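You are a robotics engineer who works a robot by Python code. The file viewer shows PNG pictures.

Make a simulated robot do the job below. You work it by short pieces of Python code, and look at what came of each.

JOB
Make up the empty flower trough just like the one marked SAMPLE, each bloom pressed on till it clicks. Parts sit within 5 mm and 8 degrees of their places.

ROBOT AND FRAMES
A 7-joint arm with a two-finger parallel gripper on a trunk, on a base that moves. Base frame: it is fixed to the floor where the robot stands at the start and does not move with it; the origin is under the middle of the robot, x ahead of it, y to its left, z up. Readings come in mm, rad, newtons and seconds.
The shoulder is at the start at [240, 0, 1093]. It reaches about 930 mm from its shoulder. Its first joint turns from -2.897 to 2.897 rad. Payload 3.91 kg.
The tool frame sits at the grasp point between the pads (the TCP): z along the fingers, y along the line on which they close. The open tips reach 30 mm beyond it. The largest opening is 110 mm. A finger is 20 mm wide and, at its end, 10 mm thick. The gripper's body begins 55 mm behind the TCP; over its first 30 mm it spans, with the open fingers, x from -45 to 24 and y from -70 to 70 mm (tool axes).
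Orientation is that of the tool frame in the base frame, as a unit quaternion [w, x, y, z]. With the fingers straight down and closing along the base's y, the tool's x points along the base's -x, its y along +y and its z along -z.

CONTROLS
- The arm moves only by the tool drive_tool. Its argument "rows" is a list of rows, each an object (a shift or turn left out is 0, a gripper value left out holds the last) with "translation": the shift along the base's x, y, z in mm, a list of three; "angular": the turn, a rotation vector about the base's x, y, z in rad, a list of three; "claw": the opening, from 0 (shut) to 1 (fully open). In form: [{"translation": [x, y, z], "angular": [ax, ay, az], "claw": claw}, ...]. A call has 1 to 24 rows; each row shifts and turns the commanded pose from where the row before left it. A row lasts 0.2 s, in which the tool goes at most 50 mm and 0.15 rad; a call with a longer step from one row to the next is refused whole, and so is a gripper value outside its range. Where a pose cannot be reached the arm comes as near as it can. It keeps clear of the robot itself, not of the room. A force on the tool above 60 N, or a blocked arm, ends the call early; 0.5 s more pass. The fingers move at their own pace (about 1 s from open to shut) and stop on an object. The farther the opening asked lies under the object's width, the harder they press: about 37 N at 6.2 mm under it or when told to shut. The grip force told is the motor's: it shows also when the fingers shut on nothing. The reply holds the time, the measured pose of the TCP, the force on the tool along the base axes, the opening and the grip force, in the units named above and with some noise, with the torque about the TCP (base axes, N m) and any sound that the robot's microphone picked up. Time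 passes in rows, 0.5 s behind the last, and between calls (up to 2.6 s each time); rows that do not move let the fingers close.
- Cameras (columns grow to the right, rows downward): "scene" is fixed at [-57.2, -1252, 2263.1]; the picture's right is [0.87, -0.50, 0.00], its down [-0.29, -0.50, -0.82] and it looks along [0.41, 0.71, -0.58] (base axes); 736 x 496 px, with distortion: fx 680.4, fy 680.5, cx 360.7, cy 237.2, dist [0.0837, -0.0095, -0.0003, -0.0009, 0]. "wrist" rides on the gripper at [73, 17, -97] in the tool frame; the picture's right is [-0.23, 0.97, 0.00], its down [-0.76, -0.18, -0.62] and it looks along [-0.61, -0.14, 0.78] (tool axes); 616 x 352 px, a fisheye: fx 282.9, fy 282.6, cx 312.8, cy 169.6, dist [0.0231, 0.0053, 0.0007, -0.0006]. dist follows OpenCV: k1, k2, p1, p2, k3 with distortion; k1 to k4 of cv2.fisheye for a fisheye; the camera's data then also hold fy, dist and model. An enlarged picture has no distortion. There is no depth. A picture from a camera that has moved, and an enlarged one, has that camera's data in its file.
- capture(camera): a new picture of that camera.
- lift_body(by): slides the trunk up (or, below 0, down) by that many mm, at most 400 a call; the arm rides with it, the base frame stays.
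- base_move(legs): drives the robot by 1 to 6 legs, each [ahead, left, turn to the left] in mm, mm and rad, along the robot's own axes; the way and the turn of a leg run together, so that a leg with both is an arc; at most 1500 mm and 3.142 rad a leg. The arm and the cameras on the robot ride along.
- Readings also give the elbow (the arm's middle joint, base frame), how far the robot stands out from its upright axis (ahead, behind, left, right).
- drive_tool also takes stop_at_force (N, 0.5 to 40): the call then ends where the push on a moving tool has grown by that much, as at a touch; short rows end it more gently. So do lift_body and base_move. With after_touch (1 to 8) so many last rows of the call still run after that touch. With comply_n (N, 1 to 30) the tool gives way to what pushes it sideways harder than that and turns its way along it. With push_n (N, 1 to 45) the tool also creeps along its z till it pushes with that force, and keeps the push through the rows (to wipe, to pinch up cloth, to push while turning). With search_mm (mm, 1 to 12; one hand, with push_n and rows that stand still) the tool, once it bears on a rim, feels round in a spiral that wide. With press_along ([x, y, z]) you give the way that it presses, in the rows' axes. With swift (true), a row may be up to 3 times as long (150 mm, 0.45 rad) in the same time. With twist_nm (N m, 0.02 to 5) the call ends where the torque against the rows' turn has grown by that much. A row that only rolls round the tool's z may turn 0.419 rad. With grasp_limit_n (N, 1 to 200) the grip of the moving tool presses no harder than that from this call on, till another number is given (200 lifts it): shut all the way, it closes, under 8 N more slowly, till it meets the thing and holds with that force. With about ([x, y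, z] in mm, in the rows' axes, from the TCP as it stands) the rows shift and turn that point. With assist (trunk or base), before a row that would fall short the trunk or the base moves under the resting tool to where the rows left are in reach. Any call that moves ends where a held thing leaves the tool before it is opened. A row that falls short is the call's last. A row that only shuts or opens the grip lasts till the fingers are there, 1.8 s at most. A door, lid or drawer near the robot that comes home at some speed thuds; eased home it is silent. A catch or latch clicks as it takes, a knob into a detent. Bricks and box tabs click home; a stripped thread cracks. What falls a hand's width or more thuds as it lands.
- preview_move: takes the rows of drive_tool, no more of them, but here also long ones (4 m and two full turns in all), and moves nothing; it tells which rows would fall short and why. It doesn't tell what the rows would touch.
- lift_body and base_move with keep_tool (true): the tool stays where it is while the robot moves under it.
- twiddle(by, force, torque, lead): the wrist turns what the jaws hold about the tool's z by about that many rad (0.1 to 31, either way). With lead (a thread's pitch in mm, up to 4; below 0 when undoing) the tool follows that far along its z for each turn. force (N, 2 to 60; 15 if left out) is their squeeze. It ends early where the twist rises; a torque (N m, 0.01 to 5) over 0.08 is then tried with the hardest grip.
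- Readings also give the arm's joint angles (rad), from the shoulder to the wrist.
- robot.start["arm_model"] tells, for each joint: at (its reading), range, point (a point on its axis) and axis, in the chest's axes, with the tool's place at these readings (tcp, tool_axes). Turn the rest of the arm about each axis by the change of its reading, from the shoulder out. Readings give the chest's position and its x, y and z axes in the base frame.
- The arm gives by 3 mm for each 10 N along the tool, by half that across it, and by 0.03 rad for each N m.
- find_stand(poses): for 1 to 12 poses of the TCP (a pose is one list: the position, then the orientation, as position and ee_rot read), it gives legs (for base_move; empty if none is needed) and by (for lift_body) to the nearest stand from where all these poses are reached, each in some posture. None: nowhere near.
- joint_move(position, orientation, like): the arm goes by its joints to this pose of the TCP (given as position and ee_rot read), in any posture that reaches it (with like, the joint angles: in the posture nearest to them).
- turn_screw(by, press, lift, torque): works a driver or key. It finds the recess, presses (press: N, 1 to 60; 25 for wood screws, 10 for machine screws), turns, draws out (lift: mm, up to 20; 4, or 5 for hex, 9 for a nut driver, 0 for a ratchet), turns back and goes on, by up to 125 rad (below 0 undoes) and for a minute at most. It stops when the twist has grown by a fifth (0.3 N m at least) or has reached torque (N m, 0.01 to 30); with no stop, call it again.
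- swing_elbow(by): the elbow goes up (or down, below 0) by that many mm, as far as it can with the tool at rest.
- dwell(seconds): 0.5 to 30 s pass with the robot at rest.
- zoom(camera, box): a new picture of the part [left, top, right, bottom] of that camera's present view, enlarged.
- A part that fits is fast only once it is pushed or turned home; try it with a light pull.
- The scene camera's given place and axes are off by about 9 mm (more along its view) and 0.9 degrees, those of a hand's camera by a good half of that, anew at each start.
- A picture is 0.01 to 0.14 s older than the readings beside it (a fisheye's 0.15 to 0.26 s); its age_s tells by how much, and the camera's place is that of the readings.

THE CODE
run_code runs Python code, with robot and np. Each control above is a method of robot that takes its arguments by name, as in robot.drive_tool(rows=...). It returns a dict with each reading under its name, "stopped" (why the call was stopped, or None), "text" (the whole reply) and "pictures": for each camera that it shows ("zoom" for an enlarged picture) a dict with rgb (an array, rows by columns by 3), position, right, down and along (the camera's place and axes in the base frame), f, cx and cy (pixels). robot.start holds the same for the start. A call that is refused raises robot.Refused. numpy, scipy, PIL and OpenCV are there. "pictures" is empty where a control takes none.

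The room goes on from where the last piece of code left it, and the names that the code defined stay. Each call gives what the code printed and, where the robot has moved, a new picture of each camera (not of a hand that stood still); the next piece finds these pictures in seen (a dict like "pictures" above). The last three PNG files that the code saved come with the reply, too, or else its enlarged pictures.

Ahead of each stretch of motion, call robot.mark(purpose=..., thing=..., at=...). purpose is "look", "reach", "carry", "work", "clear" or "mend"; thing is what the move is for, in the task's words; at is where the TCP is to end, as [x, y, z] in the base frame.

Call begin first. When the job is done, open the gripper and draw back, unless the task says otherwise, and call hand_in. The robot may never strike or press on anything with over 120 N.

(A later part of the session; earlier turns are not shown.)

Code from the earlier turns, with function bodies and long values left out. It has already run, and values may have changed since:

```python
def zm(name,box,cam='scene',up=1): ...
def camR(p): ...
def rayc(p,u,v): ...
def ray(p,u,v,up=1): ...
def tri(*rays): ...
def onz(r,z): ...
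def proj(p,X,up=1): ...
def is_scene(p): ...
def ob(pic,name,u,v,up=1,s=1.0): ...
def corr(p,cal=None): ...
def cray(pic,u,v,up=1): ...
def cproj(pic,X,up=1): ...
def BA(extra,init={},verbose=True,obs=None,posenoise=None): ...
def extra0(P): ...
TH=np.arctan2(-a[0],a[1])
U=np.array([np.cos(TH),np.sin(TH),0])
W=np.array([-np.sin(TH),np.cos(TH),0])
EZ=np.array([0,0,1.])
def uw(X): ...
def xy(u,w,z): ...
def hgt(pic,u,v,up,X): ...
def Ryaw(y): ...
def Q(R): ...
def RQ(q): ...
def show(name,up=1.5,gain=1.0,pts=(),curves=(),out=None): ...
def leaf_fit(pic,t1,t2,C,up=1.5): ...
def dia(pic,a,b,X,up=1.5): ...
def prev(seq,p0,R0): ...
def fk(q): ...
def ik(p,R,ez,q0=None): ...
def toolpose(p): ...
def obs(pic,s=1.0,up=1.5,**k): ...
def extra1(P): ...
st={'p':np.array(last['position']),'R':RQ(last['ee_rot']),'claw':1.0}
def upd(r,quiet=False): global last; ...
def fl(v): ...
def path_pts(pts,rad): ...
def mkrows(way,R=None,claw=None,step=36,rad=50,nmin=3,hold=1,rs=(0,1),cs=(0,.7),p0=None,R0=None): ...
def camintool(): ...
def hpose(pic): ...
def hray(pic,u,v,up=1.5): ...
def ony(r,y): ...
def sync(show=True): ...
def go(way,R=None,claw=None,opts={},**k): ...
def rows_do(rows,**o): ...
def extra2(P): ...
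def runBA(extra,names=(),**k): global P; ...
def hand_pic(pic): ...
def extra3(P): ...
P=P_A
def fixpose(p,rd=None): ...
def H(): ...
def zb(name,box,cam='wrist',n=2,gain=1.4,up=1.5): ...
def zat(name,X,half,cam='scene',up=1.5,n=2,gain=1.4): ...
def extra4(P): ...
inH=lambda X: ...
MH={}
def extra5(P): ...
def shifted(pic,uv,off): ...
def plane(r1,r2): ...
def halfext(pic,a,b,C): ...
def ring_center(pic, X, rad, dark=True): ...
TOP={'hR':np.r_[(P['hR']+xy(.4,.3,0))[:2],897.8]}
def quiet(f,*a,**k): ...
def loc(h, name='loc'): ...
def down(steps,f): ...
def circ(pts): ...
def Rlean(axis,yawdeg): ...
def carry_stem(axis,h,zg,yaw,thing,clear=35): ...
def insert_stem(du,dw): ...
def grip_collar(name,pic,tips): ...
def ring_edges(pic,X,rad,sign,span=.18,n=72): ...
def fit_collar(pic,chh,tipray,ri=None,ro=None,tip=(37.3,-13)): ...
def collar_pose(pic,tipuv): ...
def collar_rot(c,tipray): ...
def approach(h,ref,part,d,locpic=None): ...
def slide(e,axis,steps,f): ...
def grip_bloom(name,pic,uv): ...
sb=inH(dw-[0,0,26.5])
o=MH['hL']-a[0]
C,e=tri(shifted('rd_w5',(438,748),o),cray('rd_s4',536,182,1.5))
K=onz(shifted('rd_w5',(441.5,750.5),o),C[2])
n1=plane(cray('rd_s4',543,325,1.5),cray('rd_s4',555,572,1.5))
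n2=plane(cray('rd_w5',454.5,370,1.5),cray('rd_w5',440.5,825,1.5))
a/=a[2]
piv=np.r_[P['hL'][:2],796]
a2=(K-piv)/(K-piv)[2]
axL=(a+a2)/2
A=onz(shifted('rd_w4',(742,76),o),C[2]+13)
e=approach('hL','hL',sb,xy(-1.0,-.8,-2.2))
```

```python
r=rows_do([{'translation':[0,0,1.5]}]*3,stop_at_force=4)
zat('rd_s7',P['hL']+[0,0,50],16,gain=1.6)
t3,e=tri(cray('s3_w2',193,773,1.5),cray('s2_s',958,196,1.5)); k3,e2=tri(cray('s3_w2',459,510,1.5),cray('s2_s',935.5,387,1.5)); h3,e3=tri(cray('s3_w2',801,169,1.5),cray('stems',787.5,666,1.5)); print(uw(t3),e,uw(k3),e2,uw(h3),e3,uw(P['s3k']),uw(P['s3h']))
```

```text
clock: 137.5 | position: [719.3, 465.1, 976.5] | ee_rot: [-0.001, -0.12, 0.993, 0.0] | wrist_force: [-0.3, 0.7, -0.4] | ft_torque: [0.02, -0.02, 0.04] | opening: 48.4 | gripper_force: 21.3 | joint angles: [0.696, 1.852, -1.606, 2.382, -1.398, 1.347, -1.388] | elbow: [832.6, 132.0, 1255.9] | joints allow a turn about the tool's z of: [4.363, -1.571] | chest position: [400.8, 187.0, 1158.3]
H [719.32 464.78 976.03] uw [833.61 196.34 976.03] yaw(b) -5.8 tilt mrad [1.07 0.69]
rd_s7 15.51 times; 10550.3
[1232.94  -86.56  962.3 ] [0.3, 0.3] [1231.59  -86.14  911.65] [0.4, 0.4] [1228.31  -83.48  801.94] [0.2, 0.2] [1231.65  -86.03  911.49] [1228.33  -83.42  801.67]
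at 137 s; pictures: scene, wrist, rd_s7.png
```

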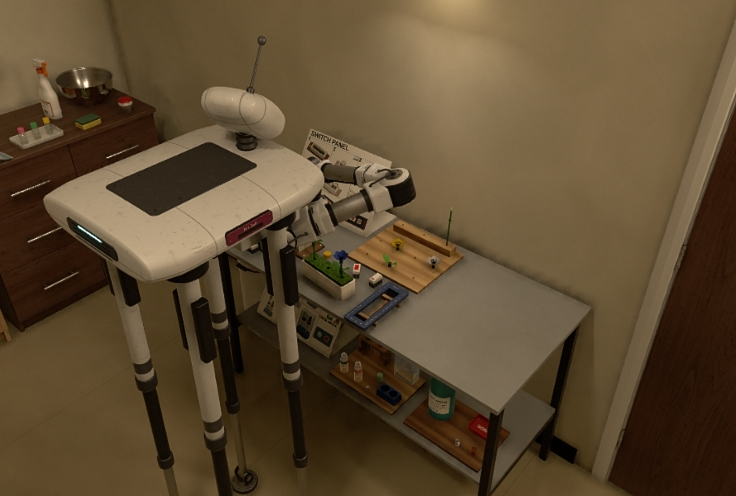

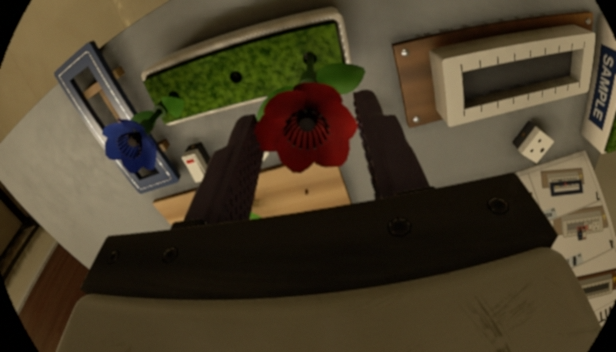

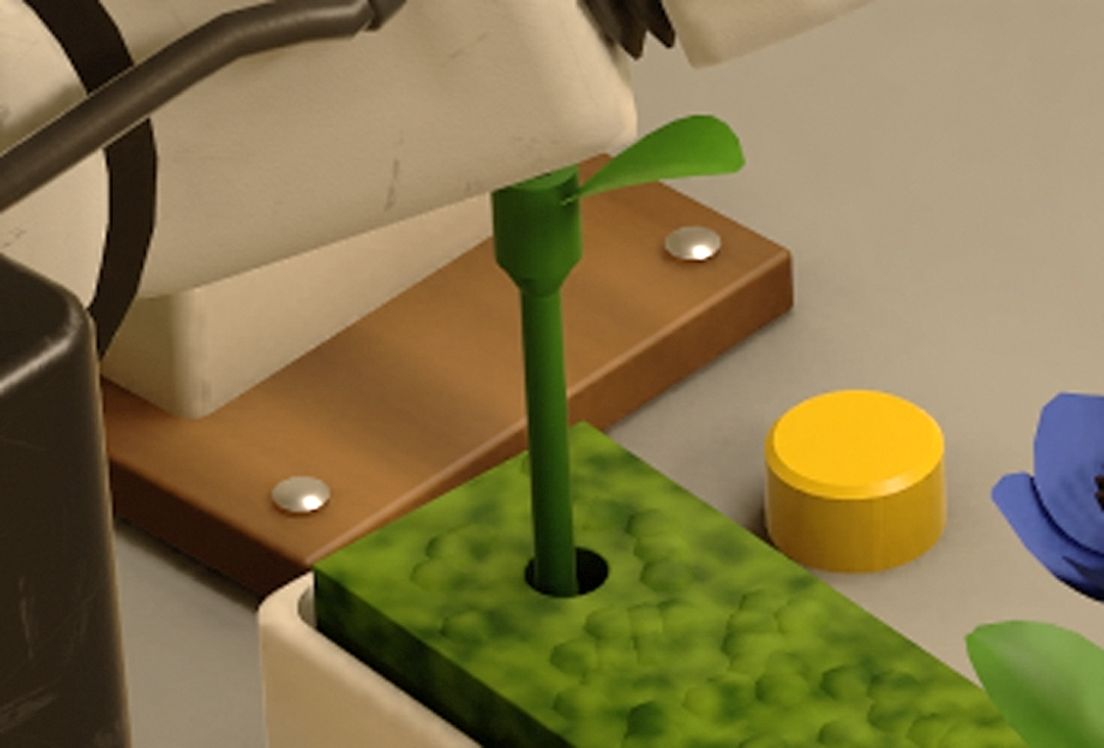

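```python
r=down([1.5]*5,3); print(st['p'][2]-sb[2])
robot.mark(purpose='clear',thing='red bloom',at=fl(st['p']+[0,0,40]))
rows_do([{'claw':64/110}])
zb('rd_w7',[230,50,390,210],gain=2)
P['s3t']=t3
ax3=xy(.027,-.019,1); ax3/=np.linalg.norm(ax3); Rs=Rlean(ax3,-18)
g3=P['s3k']+36.5*ax3; hov=g3+62*ax3
way=[st['p']+[0,0,62],hov+22*ax3,hov]; kw=dict(claw=26/110,step=42,rad=36,rs=(.2,.9),cs=(.35,1),hold=2)
pv=prev([(way[0],st['R']),(way[1],Rs),(g3,Rs),(g3+100*ax3-15*U,Rs)],st['p'],st['R']); print(pv['text'])
if 'every row' in pv['text']:
    robot.mark(purpose='reach',thing='long stem',at=fl(g3))
    go(way,Rs,**kw)
    zb('s3_w3',[250,30,370,150],gain=1.6)
    zat('rd_s8',P['hM']+[0,0,50],26,gain=1.6)
```

```text
clock: 139.2 | position: [718.4, 465.2, 972.4] | ee_rot: [-0.001, -0.12, 0.993, 0.0] | wrist_force: [-1.6, -0.4, 1.8] | ft_torque: [-0.01, 0.0, 0.02] | opening: 48.4 | gripper_force: 21.9 | joint angles: [0.693, 1.847, -1.62, 2.382, -1.41, 1.342, -1.384] | elbow: [834.5, 130.1, 1255.2] | joints allow a turn about the tool's z of: [4.363, -1.571] | chest position: [400.7, 187.0, 1158.2] | stopped in row 5: the force on the tool changed by as much as was asked; the commanded pose now lies on the row's line, as far along as the tool got
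H [718.4  465.01 972.23] uw [832.81 196.87 972.23] yaw(b) -5.77 tilt mrad [1.33 0.49]
921.736126559283
clock: 139.9 | position: [718.4, 465.2, 972.3] | ee_rot: [-0.001, -0.12, 0.993, -0.001] | wrist_force: [-0.4, 0.3, 0.3] | mean force: [0.42, -0.09, 0.35] | ft_torque: [-0.02, 0.01, -0.02] | opening: 64.2 | gripper_force: 0.1 | joint angles: [0.693, 1.847, -1.618, 2.382, -1.412, 1.342, -1.384] | elbow: [834.5, 130.1, 1255.2] | joints allow a turn about the tool's z of: [4.363, -1.571] | chest position: [400.8, 187.0, 1158.3]
H [718.4  465.01 972.17] uw [832.81 196.87 972.17] yaw(b) -5.77 tilt mrad [1.15 1.7 ]
rd_w7 3.54 times;  1001.3
every row is in reach
clock: 144.9 | position: [1193.9, 330.9, 1008.9] | ee_rot: [-0.016, -0.015, 1.0, 0.005] | wrist_force: [-0.4, 0.1, 0.2] | mean force: [-0.11, 0.26, -0.14] | ft_torque: [-0.02, -0.02, 0.02] | opening: 25.4 | gripper_force: 0.1 | joint angles: [0.443, 1.677, -1.669, 0.522, -1.412, 1.641, -2.754] | elbow: [856.2, 218.6, 1191.7] | joints allow a turn about the tool's z of: [5.76, -0.175] | chest position: [400.8, 187.0, 1158.3]
H [1193.19  331.12 1008.46] uw [1235.11  -88.63 1008.46] yaw(b) -17.93 tilt mrad [31.96 -9.45]
s3_w3 4.59 times;  1298.3
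rd_s8 9.61 times;  6537.1
at 145 s; pictures: scene, wrist, rd_w7.png, s3_w3.png, rd_s8.png
```

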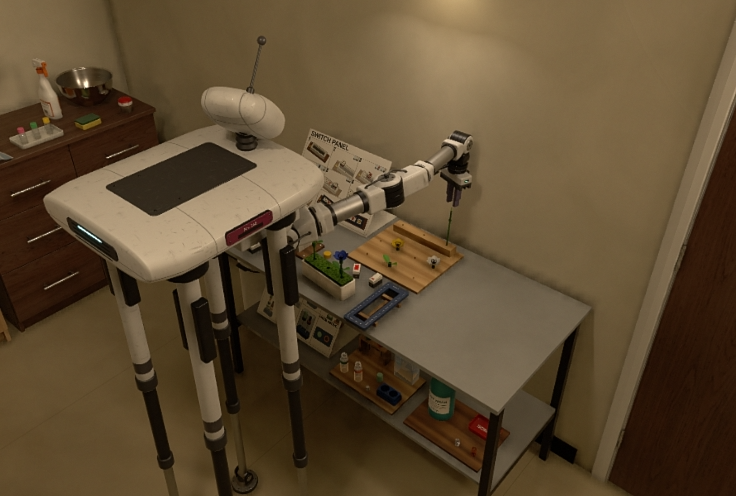

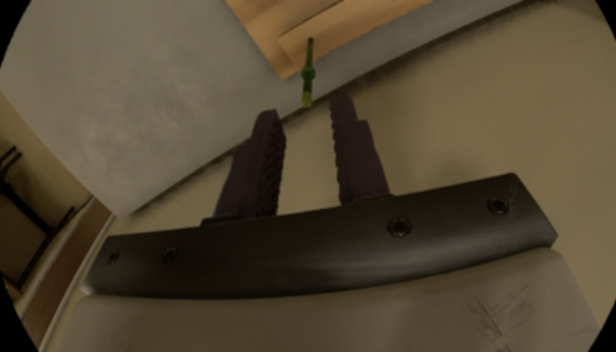

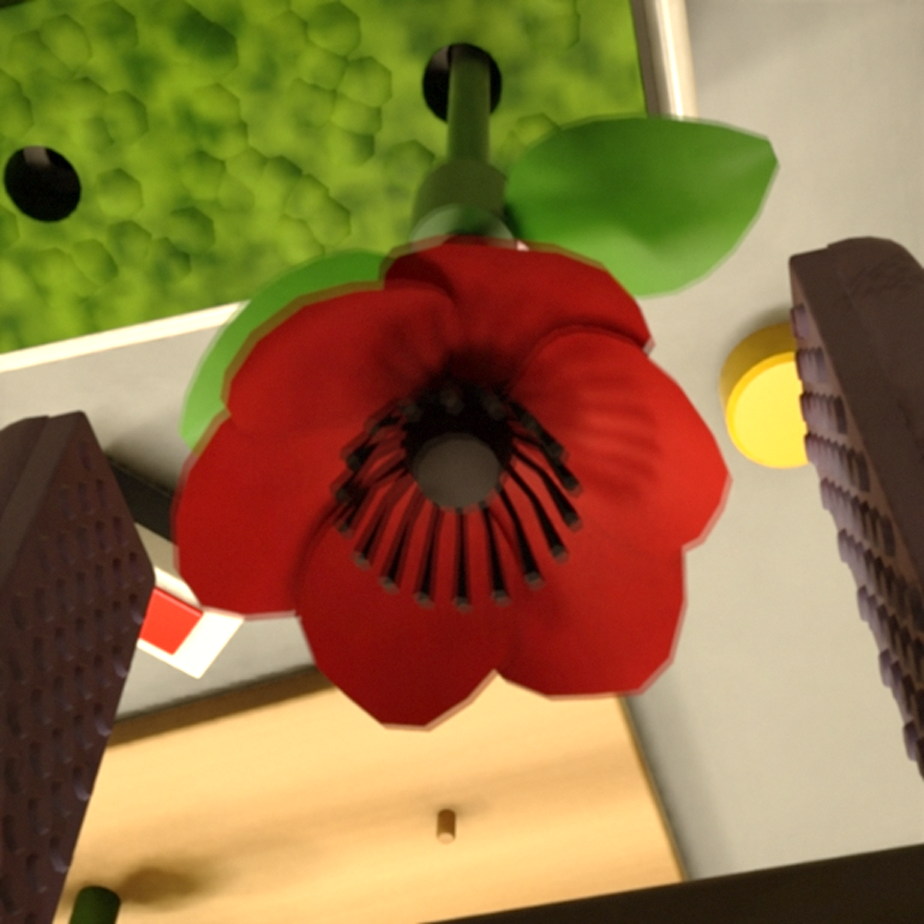

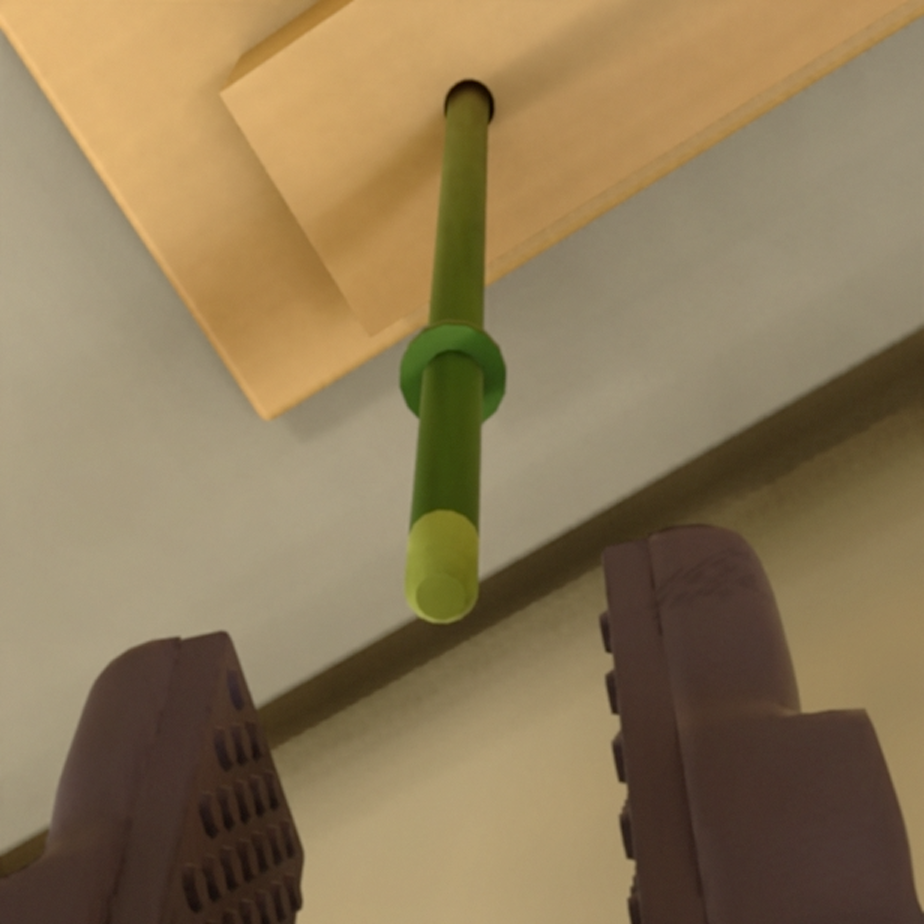

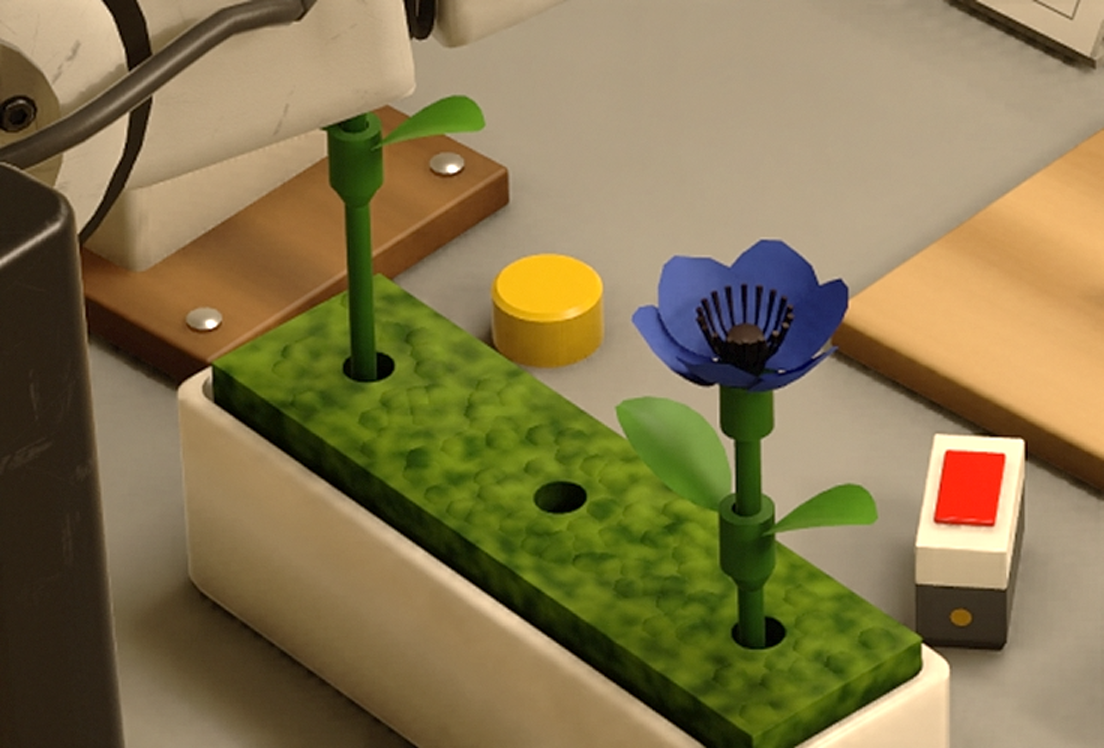

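```python
for n,uv in dict(s3t=(441,598),s3k=(453,378),s3h=(469.5,107)).items(): print(n,inH(onz(cray('s3_w3',*uv,1.5),P[n][2])))
r=go(st['p']-61*ax3+st['R'].apply([0,-.6,0]),None,step=20,hold=2)
zb('s3_w4',[250,45,390,215],gain=2.2)
```

```text
s3t [ 0.77 -0.44 46.2 ]
s3k [ 0.48 -0.26 97.03]
s3h [  1.01   0.73 206.95]
clock: 146.3 | position: [1190.7, 330.2, 948.5] | ee_rot: [-0.015, -0.014, 1.0, 0.005] | wrist_force: [0.1, 0.4, -0.3] | mean force: [0.1, 0.06, -0.44] | ft_torque: [0.01, -0.04, -0.03] | opening: 25.4 | gripper_force: 0.1 | joint angles: [0.475, 1.599, -1.689, 0.588, -1.435, 1.555, -2.724] | elbow: [856.9, 204.9, 1165.1] | joints allow a turn about the tool's z of: [5.76, -0.175] | chest position: [400.8, 187.0, 1158.3]
H [1190.57  329.82  948.36] uw [1232.2   -88.99  948.36] yaw(b) -18.02 tilt mrad [ 30.85 -10.03]
s3_w4 3.37 times;  952.2
at 146 s; pictures: scene, wrist, s3_w4.png
```

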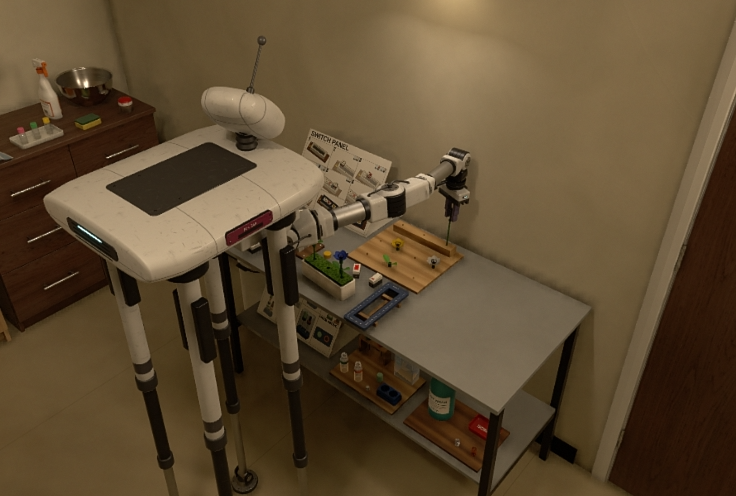

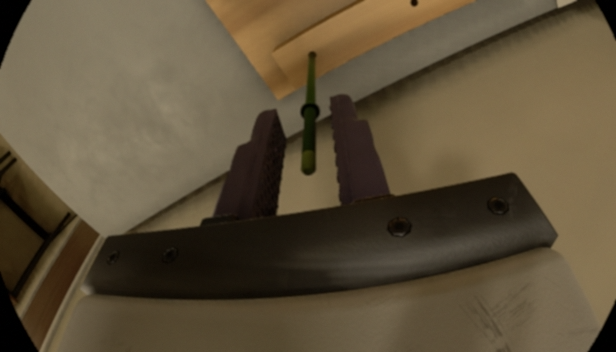

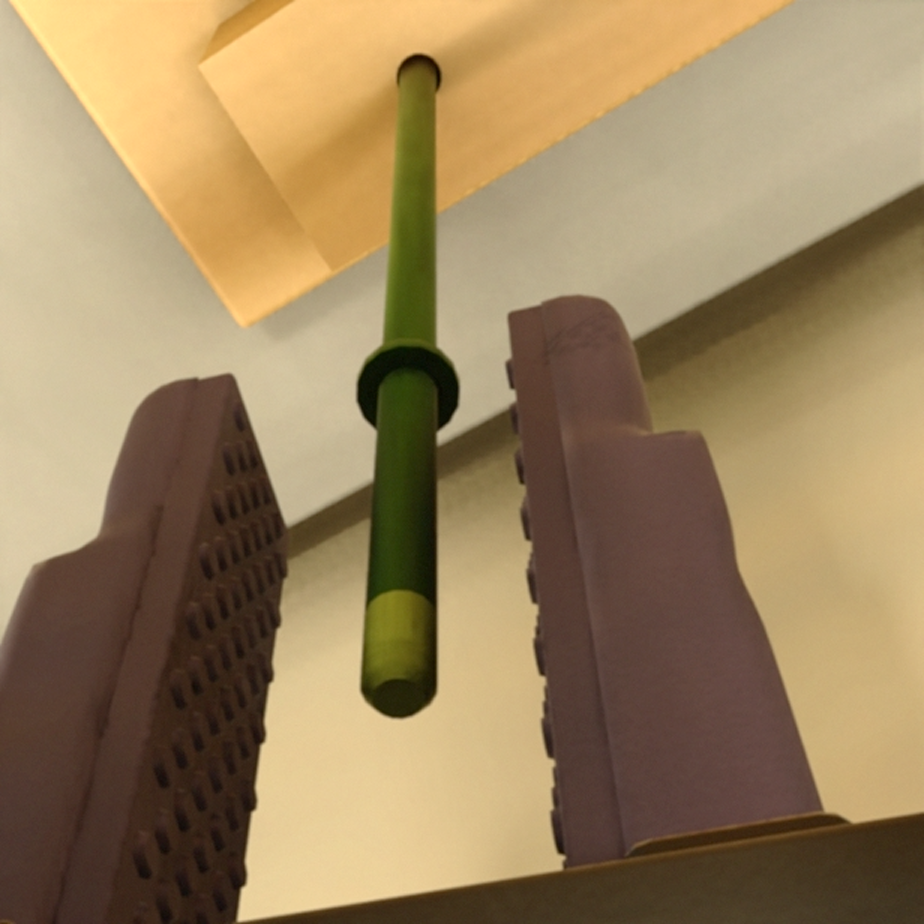

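```python
for n,uv in dict(s3t=(399,698),s3k=(408.5,393),s3h=(419,77)).items(): print(n,inH(onz(cray('s3_w4',*uv,1.5),P[n][2])))
r=rows_do([{'translation':fl(st['R'].apply([0,1.4,0])),'claw':0.0},{'claw':0.0},{'claw':0.0},{'claw':0.0}],grasp_limit_n=32)
if r['opening']>7.5 or r['gripper_force']<20: r=rows_do([{'claw':0.0}])
assert 3<r['opening']<7.5 and np.linalg.norm(r['wrist_force'])<4
zg=st['p'][2]
carry_stem(ax3,'hM',zg,-18,'long stem')
zb('i3_w',[275,15,345,95],gain=2.2)
zat('i3_s',P['hM']+[0,0,35],14,gain=1.6)
```

```text
s3t [  0.4    1.36 -13.92]
s3k [-0.19  1.52 36.9 ]
s3h [  0.63   2.53 146.82]
clock: 147.5 | position: [1191.4, 331.3, 949.0] | ee_rot: [-0.015, -0.015, 1.0, 0.005] | wrist_force: [0.4, 0.4, 0.1] | mean force: [0.09, 0.38, -0.07] | ft_torque: [0.02, 0.0, 0.01] | opening: 5.5 | gripper_force: 36.7 | joint angles: [0.475, 1.6, -1.688, 0.592, -1.435, 1.555, -2.719] | elbow: [858.3, 202.5, 1163.5] | joints allow a turn about the tool's z of: [5.76, -0.175] | chest position: [400.8, 187.1, 1158.3]
H [1190.95  331.69  949.24] uw [1233.18  -87.35  949.24] yaw(b) -17.91 tilt mrad [30.65 -9.94]
23 every row is in reach
clock: 152.2 | position: [736.5, 398.9, 1011.7] | ee_rot: [-0.001, -0.014, 1.0, -0.001] | wrist_force: [0.0, -0.6, -0.3] | mean force: [0.0, 0.07, 0.06] | ft_torque: [-0.04, 0.0, 0.05] | opening: 5.1 | gripper_force: 37.4 | joint angles: [0.967, 1.834, -1.461, 2.464, -1.318, 1.435, -1.337] | elbow: [797.6, 42.4, 1256.1] | joints allow a turn about the tool's z of: [4.363, -1.745] | chest position: [401.9, 186.0, 1158.4]
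H [ 737.22  398.64 1011.58] uw [ 828.26  128.03 1011.58] yaw(b) -18.02 tilt mrad [1.73 1.1 ]
i3_w 6.46 times;  1826.2
i3_s 15.51 times; 10550.3
at 152 s; pictures: scene, wrist, i3_w.png, i3_s.png
```

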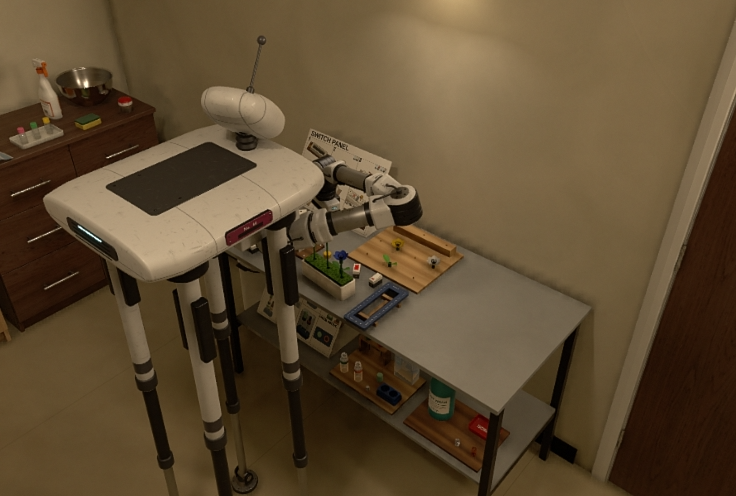

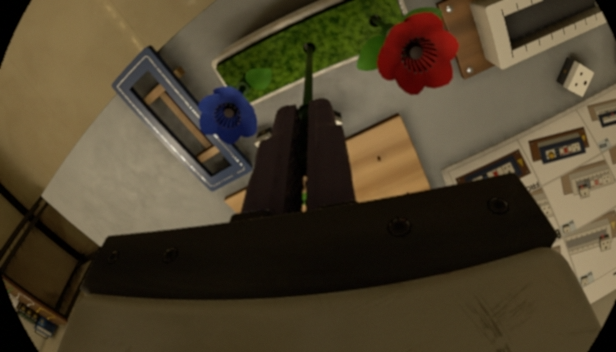

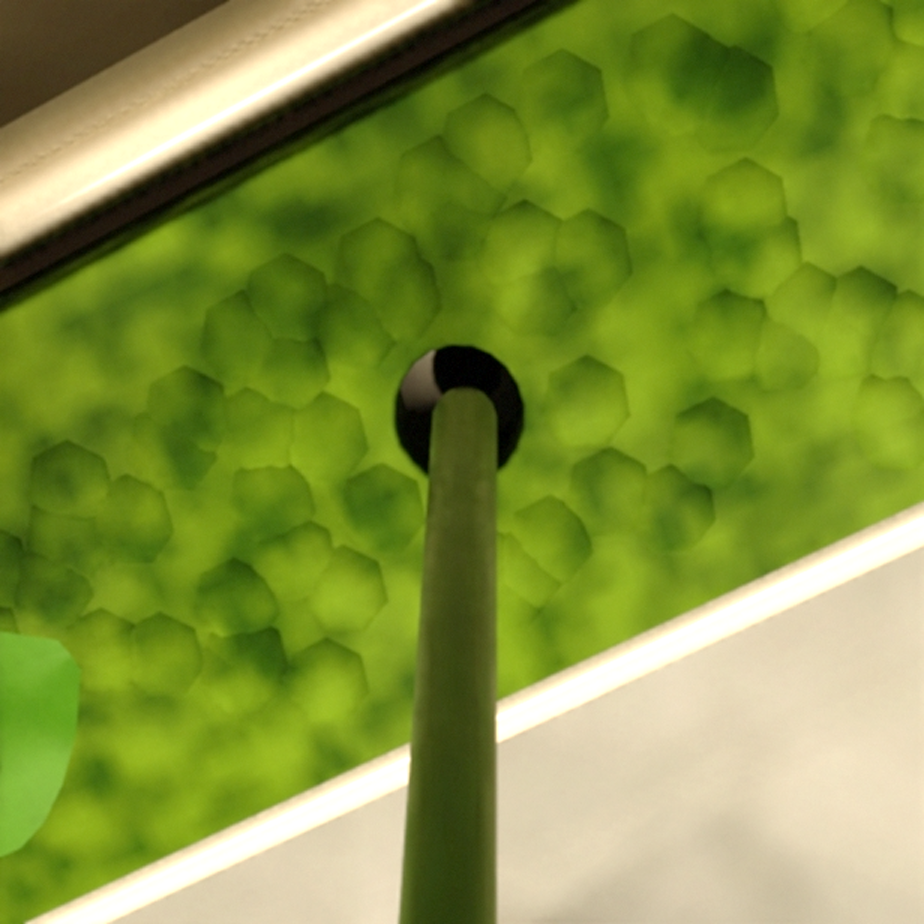

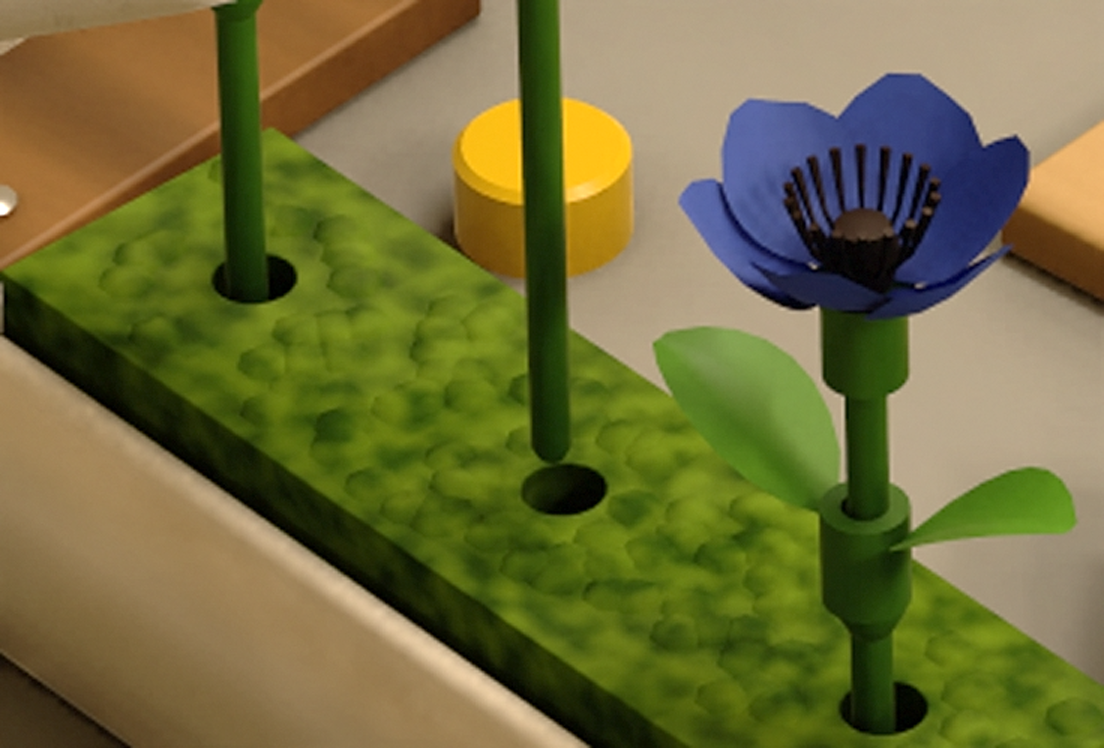

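```python
off=P['hM']-onz(cray('i3_w',467,369,1.5),P['hM'][2]); off2=MH['hM']-ring_center('i3_w',MH['hM'],6.35)[0]; print('off',uw(off),uw(off2)); off=(off+off2)/2
print('moss hole scene',uw(onz(cray('i3_s',564,489.5,1.5),827.3)-P['hM']))
tip,e=tri(shifted('i3_w',(464.5,423),off),cray('i3_s',551,446,1.5)); tl=inH(tip-off); print('tip',uw(tip-P['hM']),e,tl)
n1=plane(cray('i3_s',539,10,1.5),cray('i3_s',551,446,1.5)); n2=plane(cray('i3_w',464.5,423,1.5),cray('i3_w',448,920,1.5))
a=np.cross(n1,n2);a/=a[2];print('lean',uw(a)*1000)
zb('i3_red',[345,0,475,110],gain=1.8); off_i3=off
du,dw,_=uw(P['hM']-tip)
assert np.hypot(du,dw)<2
r=insert_stem(du*.8,dw*.8)
print('base z',st['p'][2]-tl[2])
zat('i3_s2',P['hM']+[0,0,35],14,gain=1.6)
```

```text
off [-0.88 -0.85  0.  ] [-0.75 -0.89  0.  ]
moss hole scene [ 0.54 -1.12 14.  ]
tip [-0.34  0.22 21.89] [0.1, 0.1] [ -0.54  -0.18 176.39]
lean [   7.52   -2.29 1000.  ]
i3_red 3.52 times;  997.0
clock: 156.2 | position: [737.2, 397.9, 954.4] | ee_rot: [-0.001, -0.014, 1.0, -0.001] | wrist_force: [0.2, 0.0, 0.7] | ft_torque: [-0.02, -0.02, 0.01] | opening: 5.1 | gripper_force: 37.3 | joint angles: [0.932, 1.778, -1.641, 2.48, -1.494, 1.365, -1.3] | elbow: [809.2, 51.4, 1232.8] | joints allow a turn about the tool's z of: [4.363, -1.571] | chest position: [401.8, 186.0, 1158.4] | stopped in row 18: the force on the tool changed by as much as was asked; the commanded pose now lies on the row's line, as far along as the tool got
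H [737.56 397.79 954.33] uw [828.3  127.11 954.33] yaw(b) -18.03 tilt mrad [2.13 1.02]
base z 777.9422803985353
i3_s2 15.51 times; 10550.3
at 156 s; pictures: scene, wrist, i3_red.png, i3_s2.png
```

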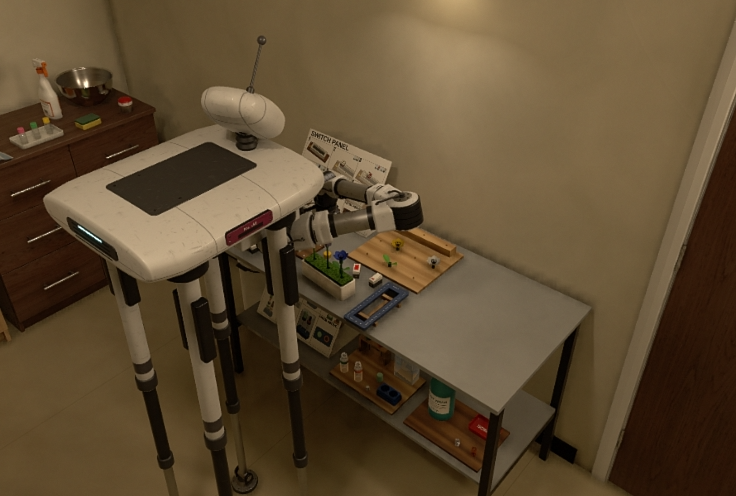

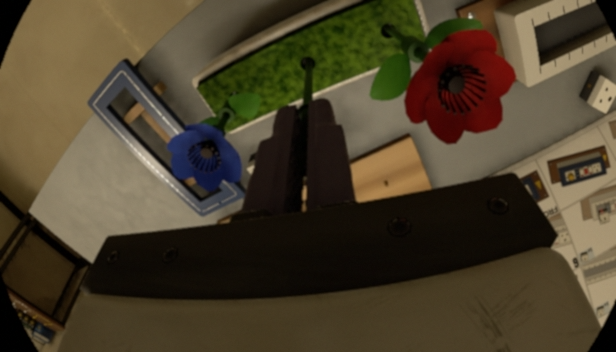

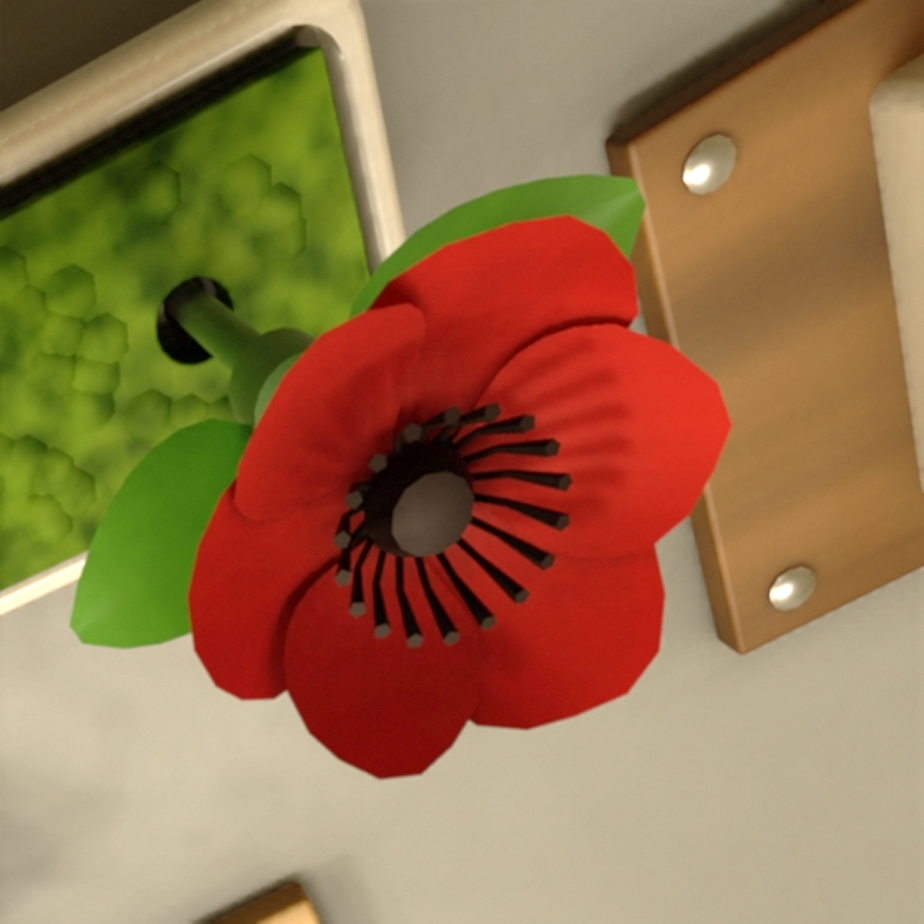

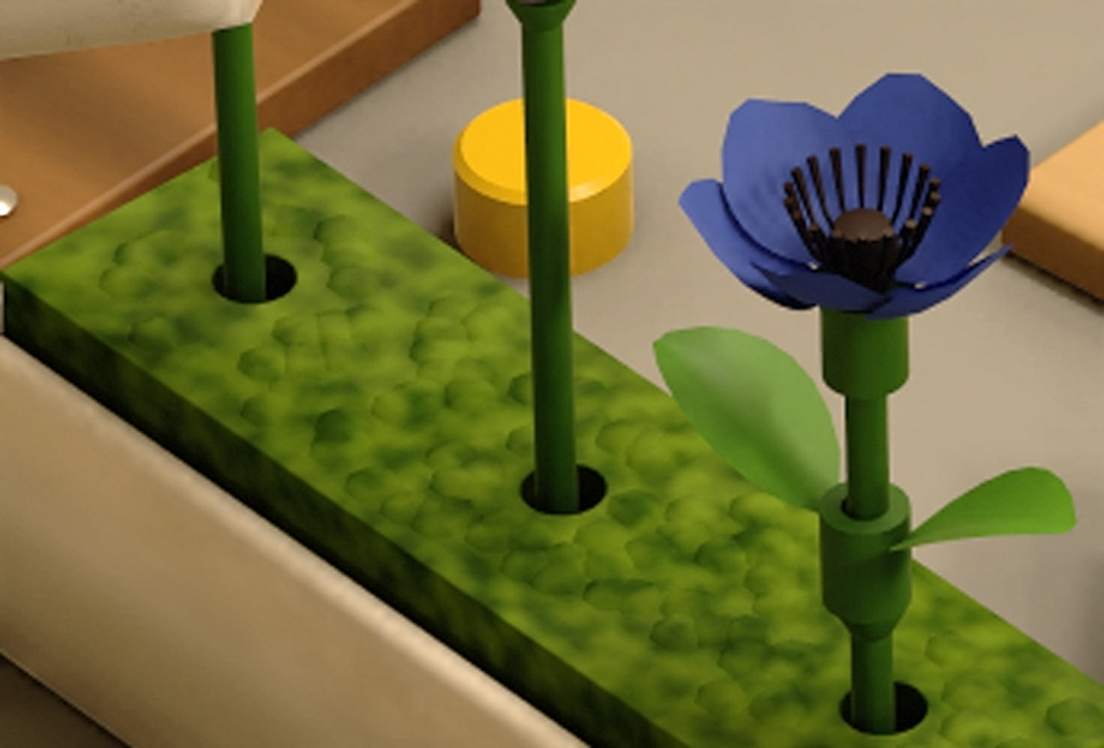

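```python
def flower(pic,h,o,dome,zd,t1,t2,zl):
    D=onz(shifted(pic,dome,o),zd); A=onz(shifted(pic,t1,o),zl);B=onz(shifted(pic,t2,o),zl)
    print(pic,'dome offset',uw(D-P[h])[:2],'leaf angle',round(np.degrees(np.arctan2((B-A)@W,(B-A)@U)),1),'span',round(np.linalg.norm(B-A),1),'mid',uw((A+B)/2-P[h])[:2])
flower('i3_red','hL',off_i3,(432,514),948.3,(639,187),(74,633),911.6)
zb('i3_red2',[360,0,525,150],gain=1.8,n=1)
zb('i3_blue',[160,80,275,200],gain=2.2,n=1)
o=loc('hM')
```

```text
i3_red dome offset [0.6  0.16] leaf angle -81.0 span 74.5 mid [-0.11  0.04]
i3_red2 2.43 times;  688.0
i3_blue 4.53 times;  1280.2
loc hM [ 0.34 -0.03  0.  ] 6.29 0.082
at 156 s; pictures: i3_red2.png, i3_blue.png, loc.png
```

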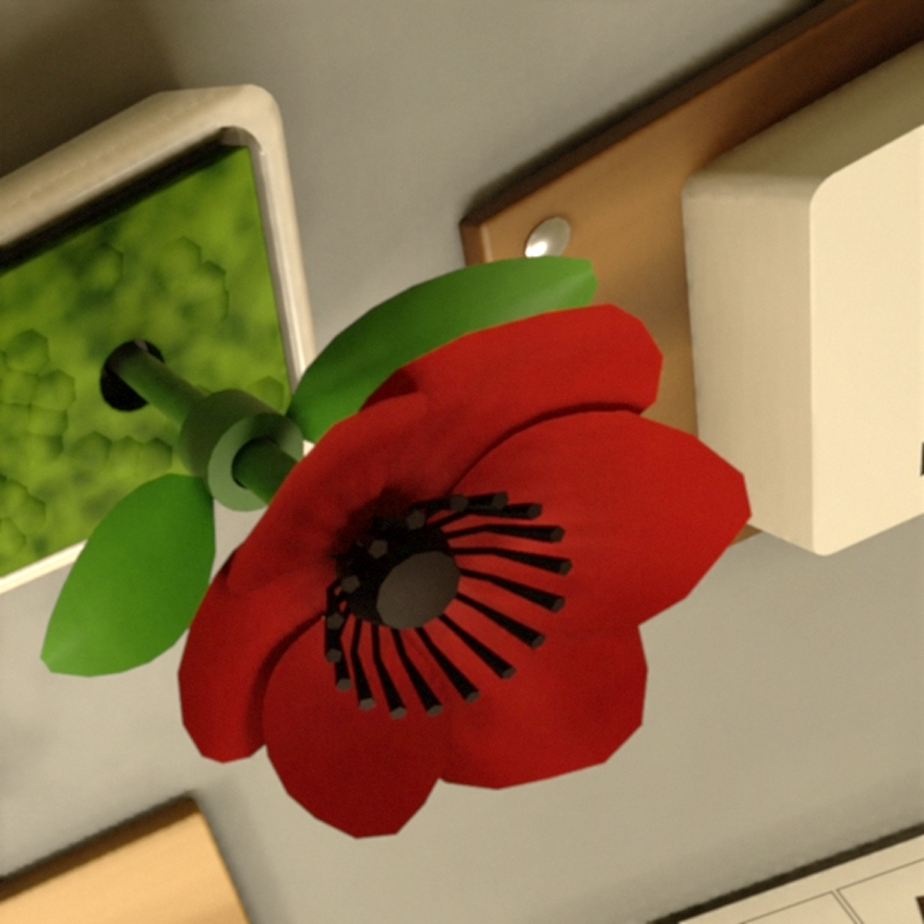

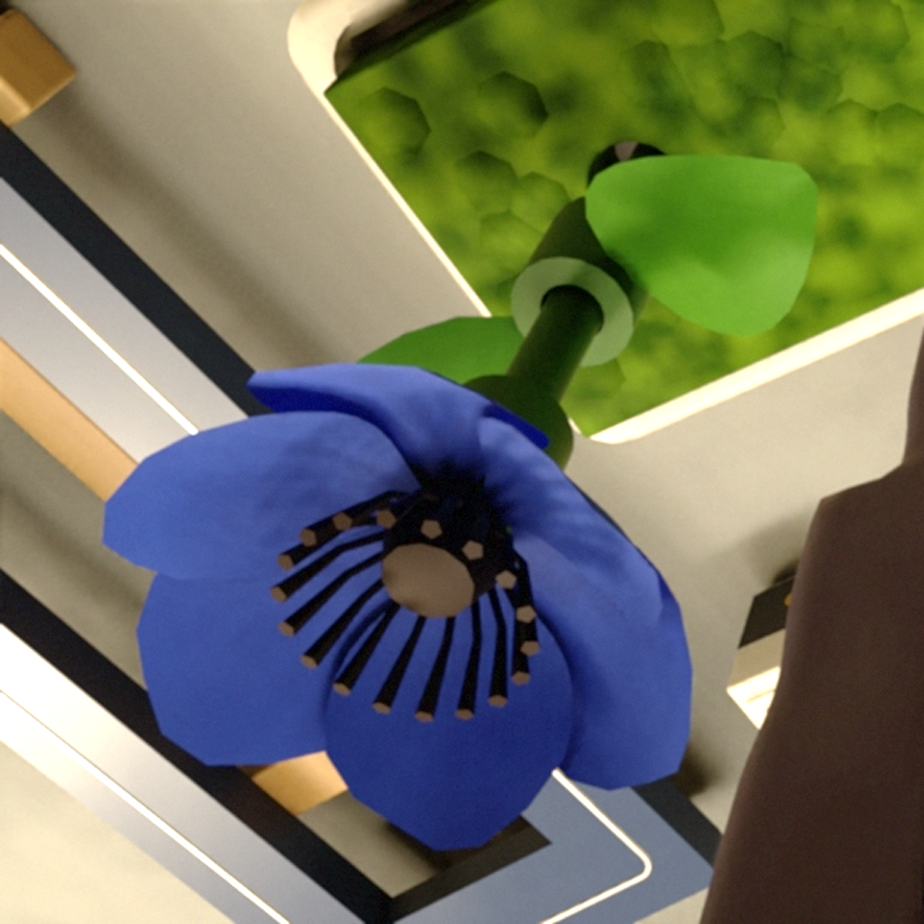

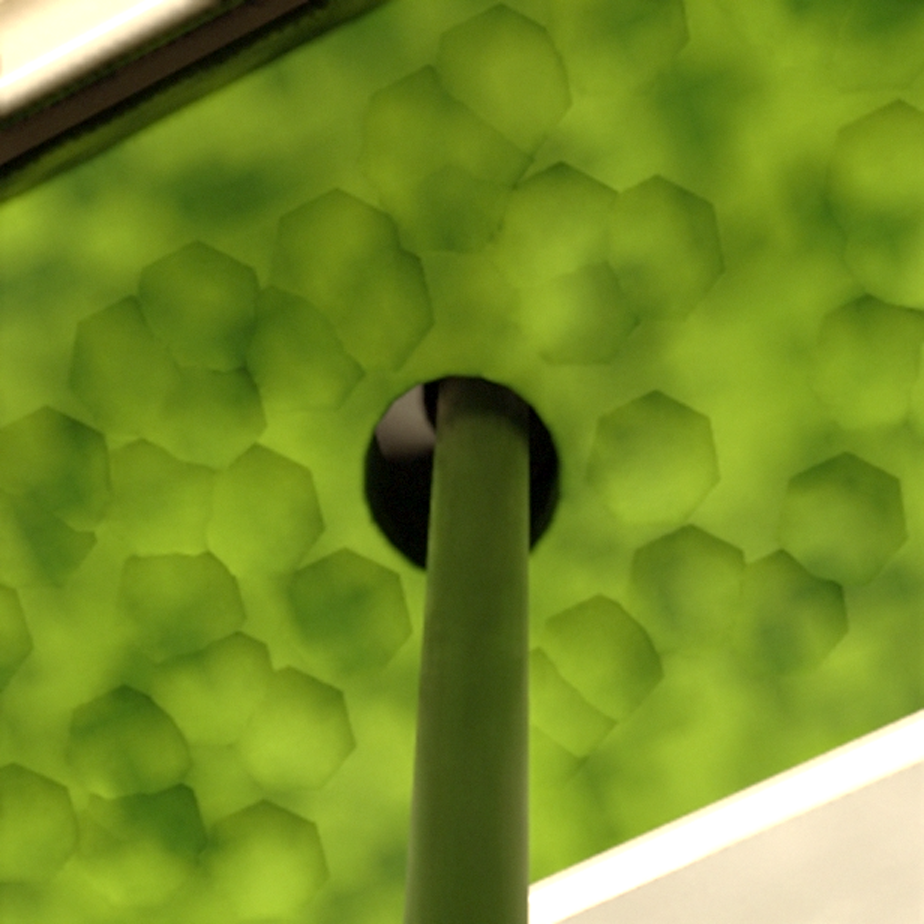

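```python
flower('i3_red2','hL',o,(418,589),948.3,(594,268),(44,664),911.6)
print('blue dome',uw(onz(shifted('i3_blue',(428,581),o),913.6)-P['hR']))
robot.mark(purpose='clear',thing='long stem',at=fl(st['p']+[0,0,60]))
rows_do([{'claw':26/110}])
zb('i3_w3',[250,45,390,215],gain=2.2,n=1)
hov=np.r_[P['l2'][:2],838]
robot.mark(purpose='reach',thing='leaf collar',at=fl(np.r_[P['l2'][:2],802.5]))
go([st['p']+[0,0,100],hov+[0,0,130],hov],Ryaw(TH+np.radians(-101.7)),claw=28/110,cs=(.4,1),step=40,rad=42,rs=(.2,.95),hold=2)
zb('l2_w',[230,20,390,190],gain=1.5)
zat('i3_s3',P['hM']+[0,0,60],22,gain=1.6,n=1)
```

```text
i3_red2 dome offset [-0.83  0.46] leaf angle -80.9 span 74.1 mid [-0.93  0.18]
blue dome [  0.12   0.76 100.29]
clock: 157.0 | position: [737.2, 397.9, 954.4] | ee_rot: [-0.001, -0.014, 1.0, -0.001] | wrist_force: [-0.7, 0.4, -0.1] | mean force: [-0.06, -0.15, 0.11] | ft_torque: [0.0, -0.06, -0.02] | opening: 26.1 | gripper_force: 0.0 | joint angles: [0.932, 1.778, -1.641, 2.48, -1.494, 1.365, -1.3] | elbow: [809.2, 51.4, 1232.8] | joints allow a turn about the tool's z of: [4.363, -1.571] | chest position: [401.9, 186.0, 1158.4]
H [737.56 397.79 954.33] uw [828.29 127.11 954.33] yaw(b) -18.03 tilt mrad [2.16 1.06]
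i3_w3 3.37 times;  952.2
clock: 161.9 | position: [963.2, 361.9, 838.9] | ee_rot: [0.0, 0.657, 0.754, 0.001] | wrist_force: [0.2, 0.5, 0.1] | mean force: [0.01, -0.13, 0.29] | ft_torque: [0.0, 0.0, -0.01] | opening: 29.0 | gripper_force: 0.1 | joint angles: [0.904, 1.621, -1.913, 1.805, -1.6, 1.223, -0.476] | elbow: [819.1, 53.8, 1163.4] | joints allow a turn about the tool's z of: [3.491, -2.443] | chest position: [401.9, 186.1, 1158.4]
H [963.42 362.14 838.19] uw [1029.08   17.71  838.19] yaw(b) -101.72 tilt mrad [-0.62 -1.84]
l2_w 3.24 times;  916.7
i3_s3 11.35 times; 7719.8
at 162 s; pictures: scene, wrist, i3_w3.png, l2_w.png, i3_s3.png
```

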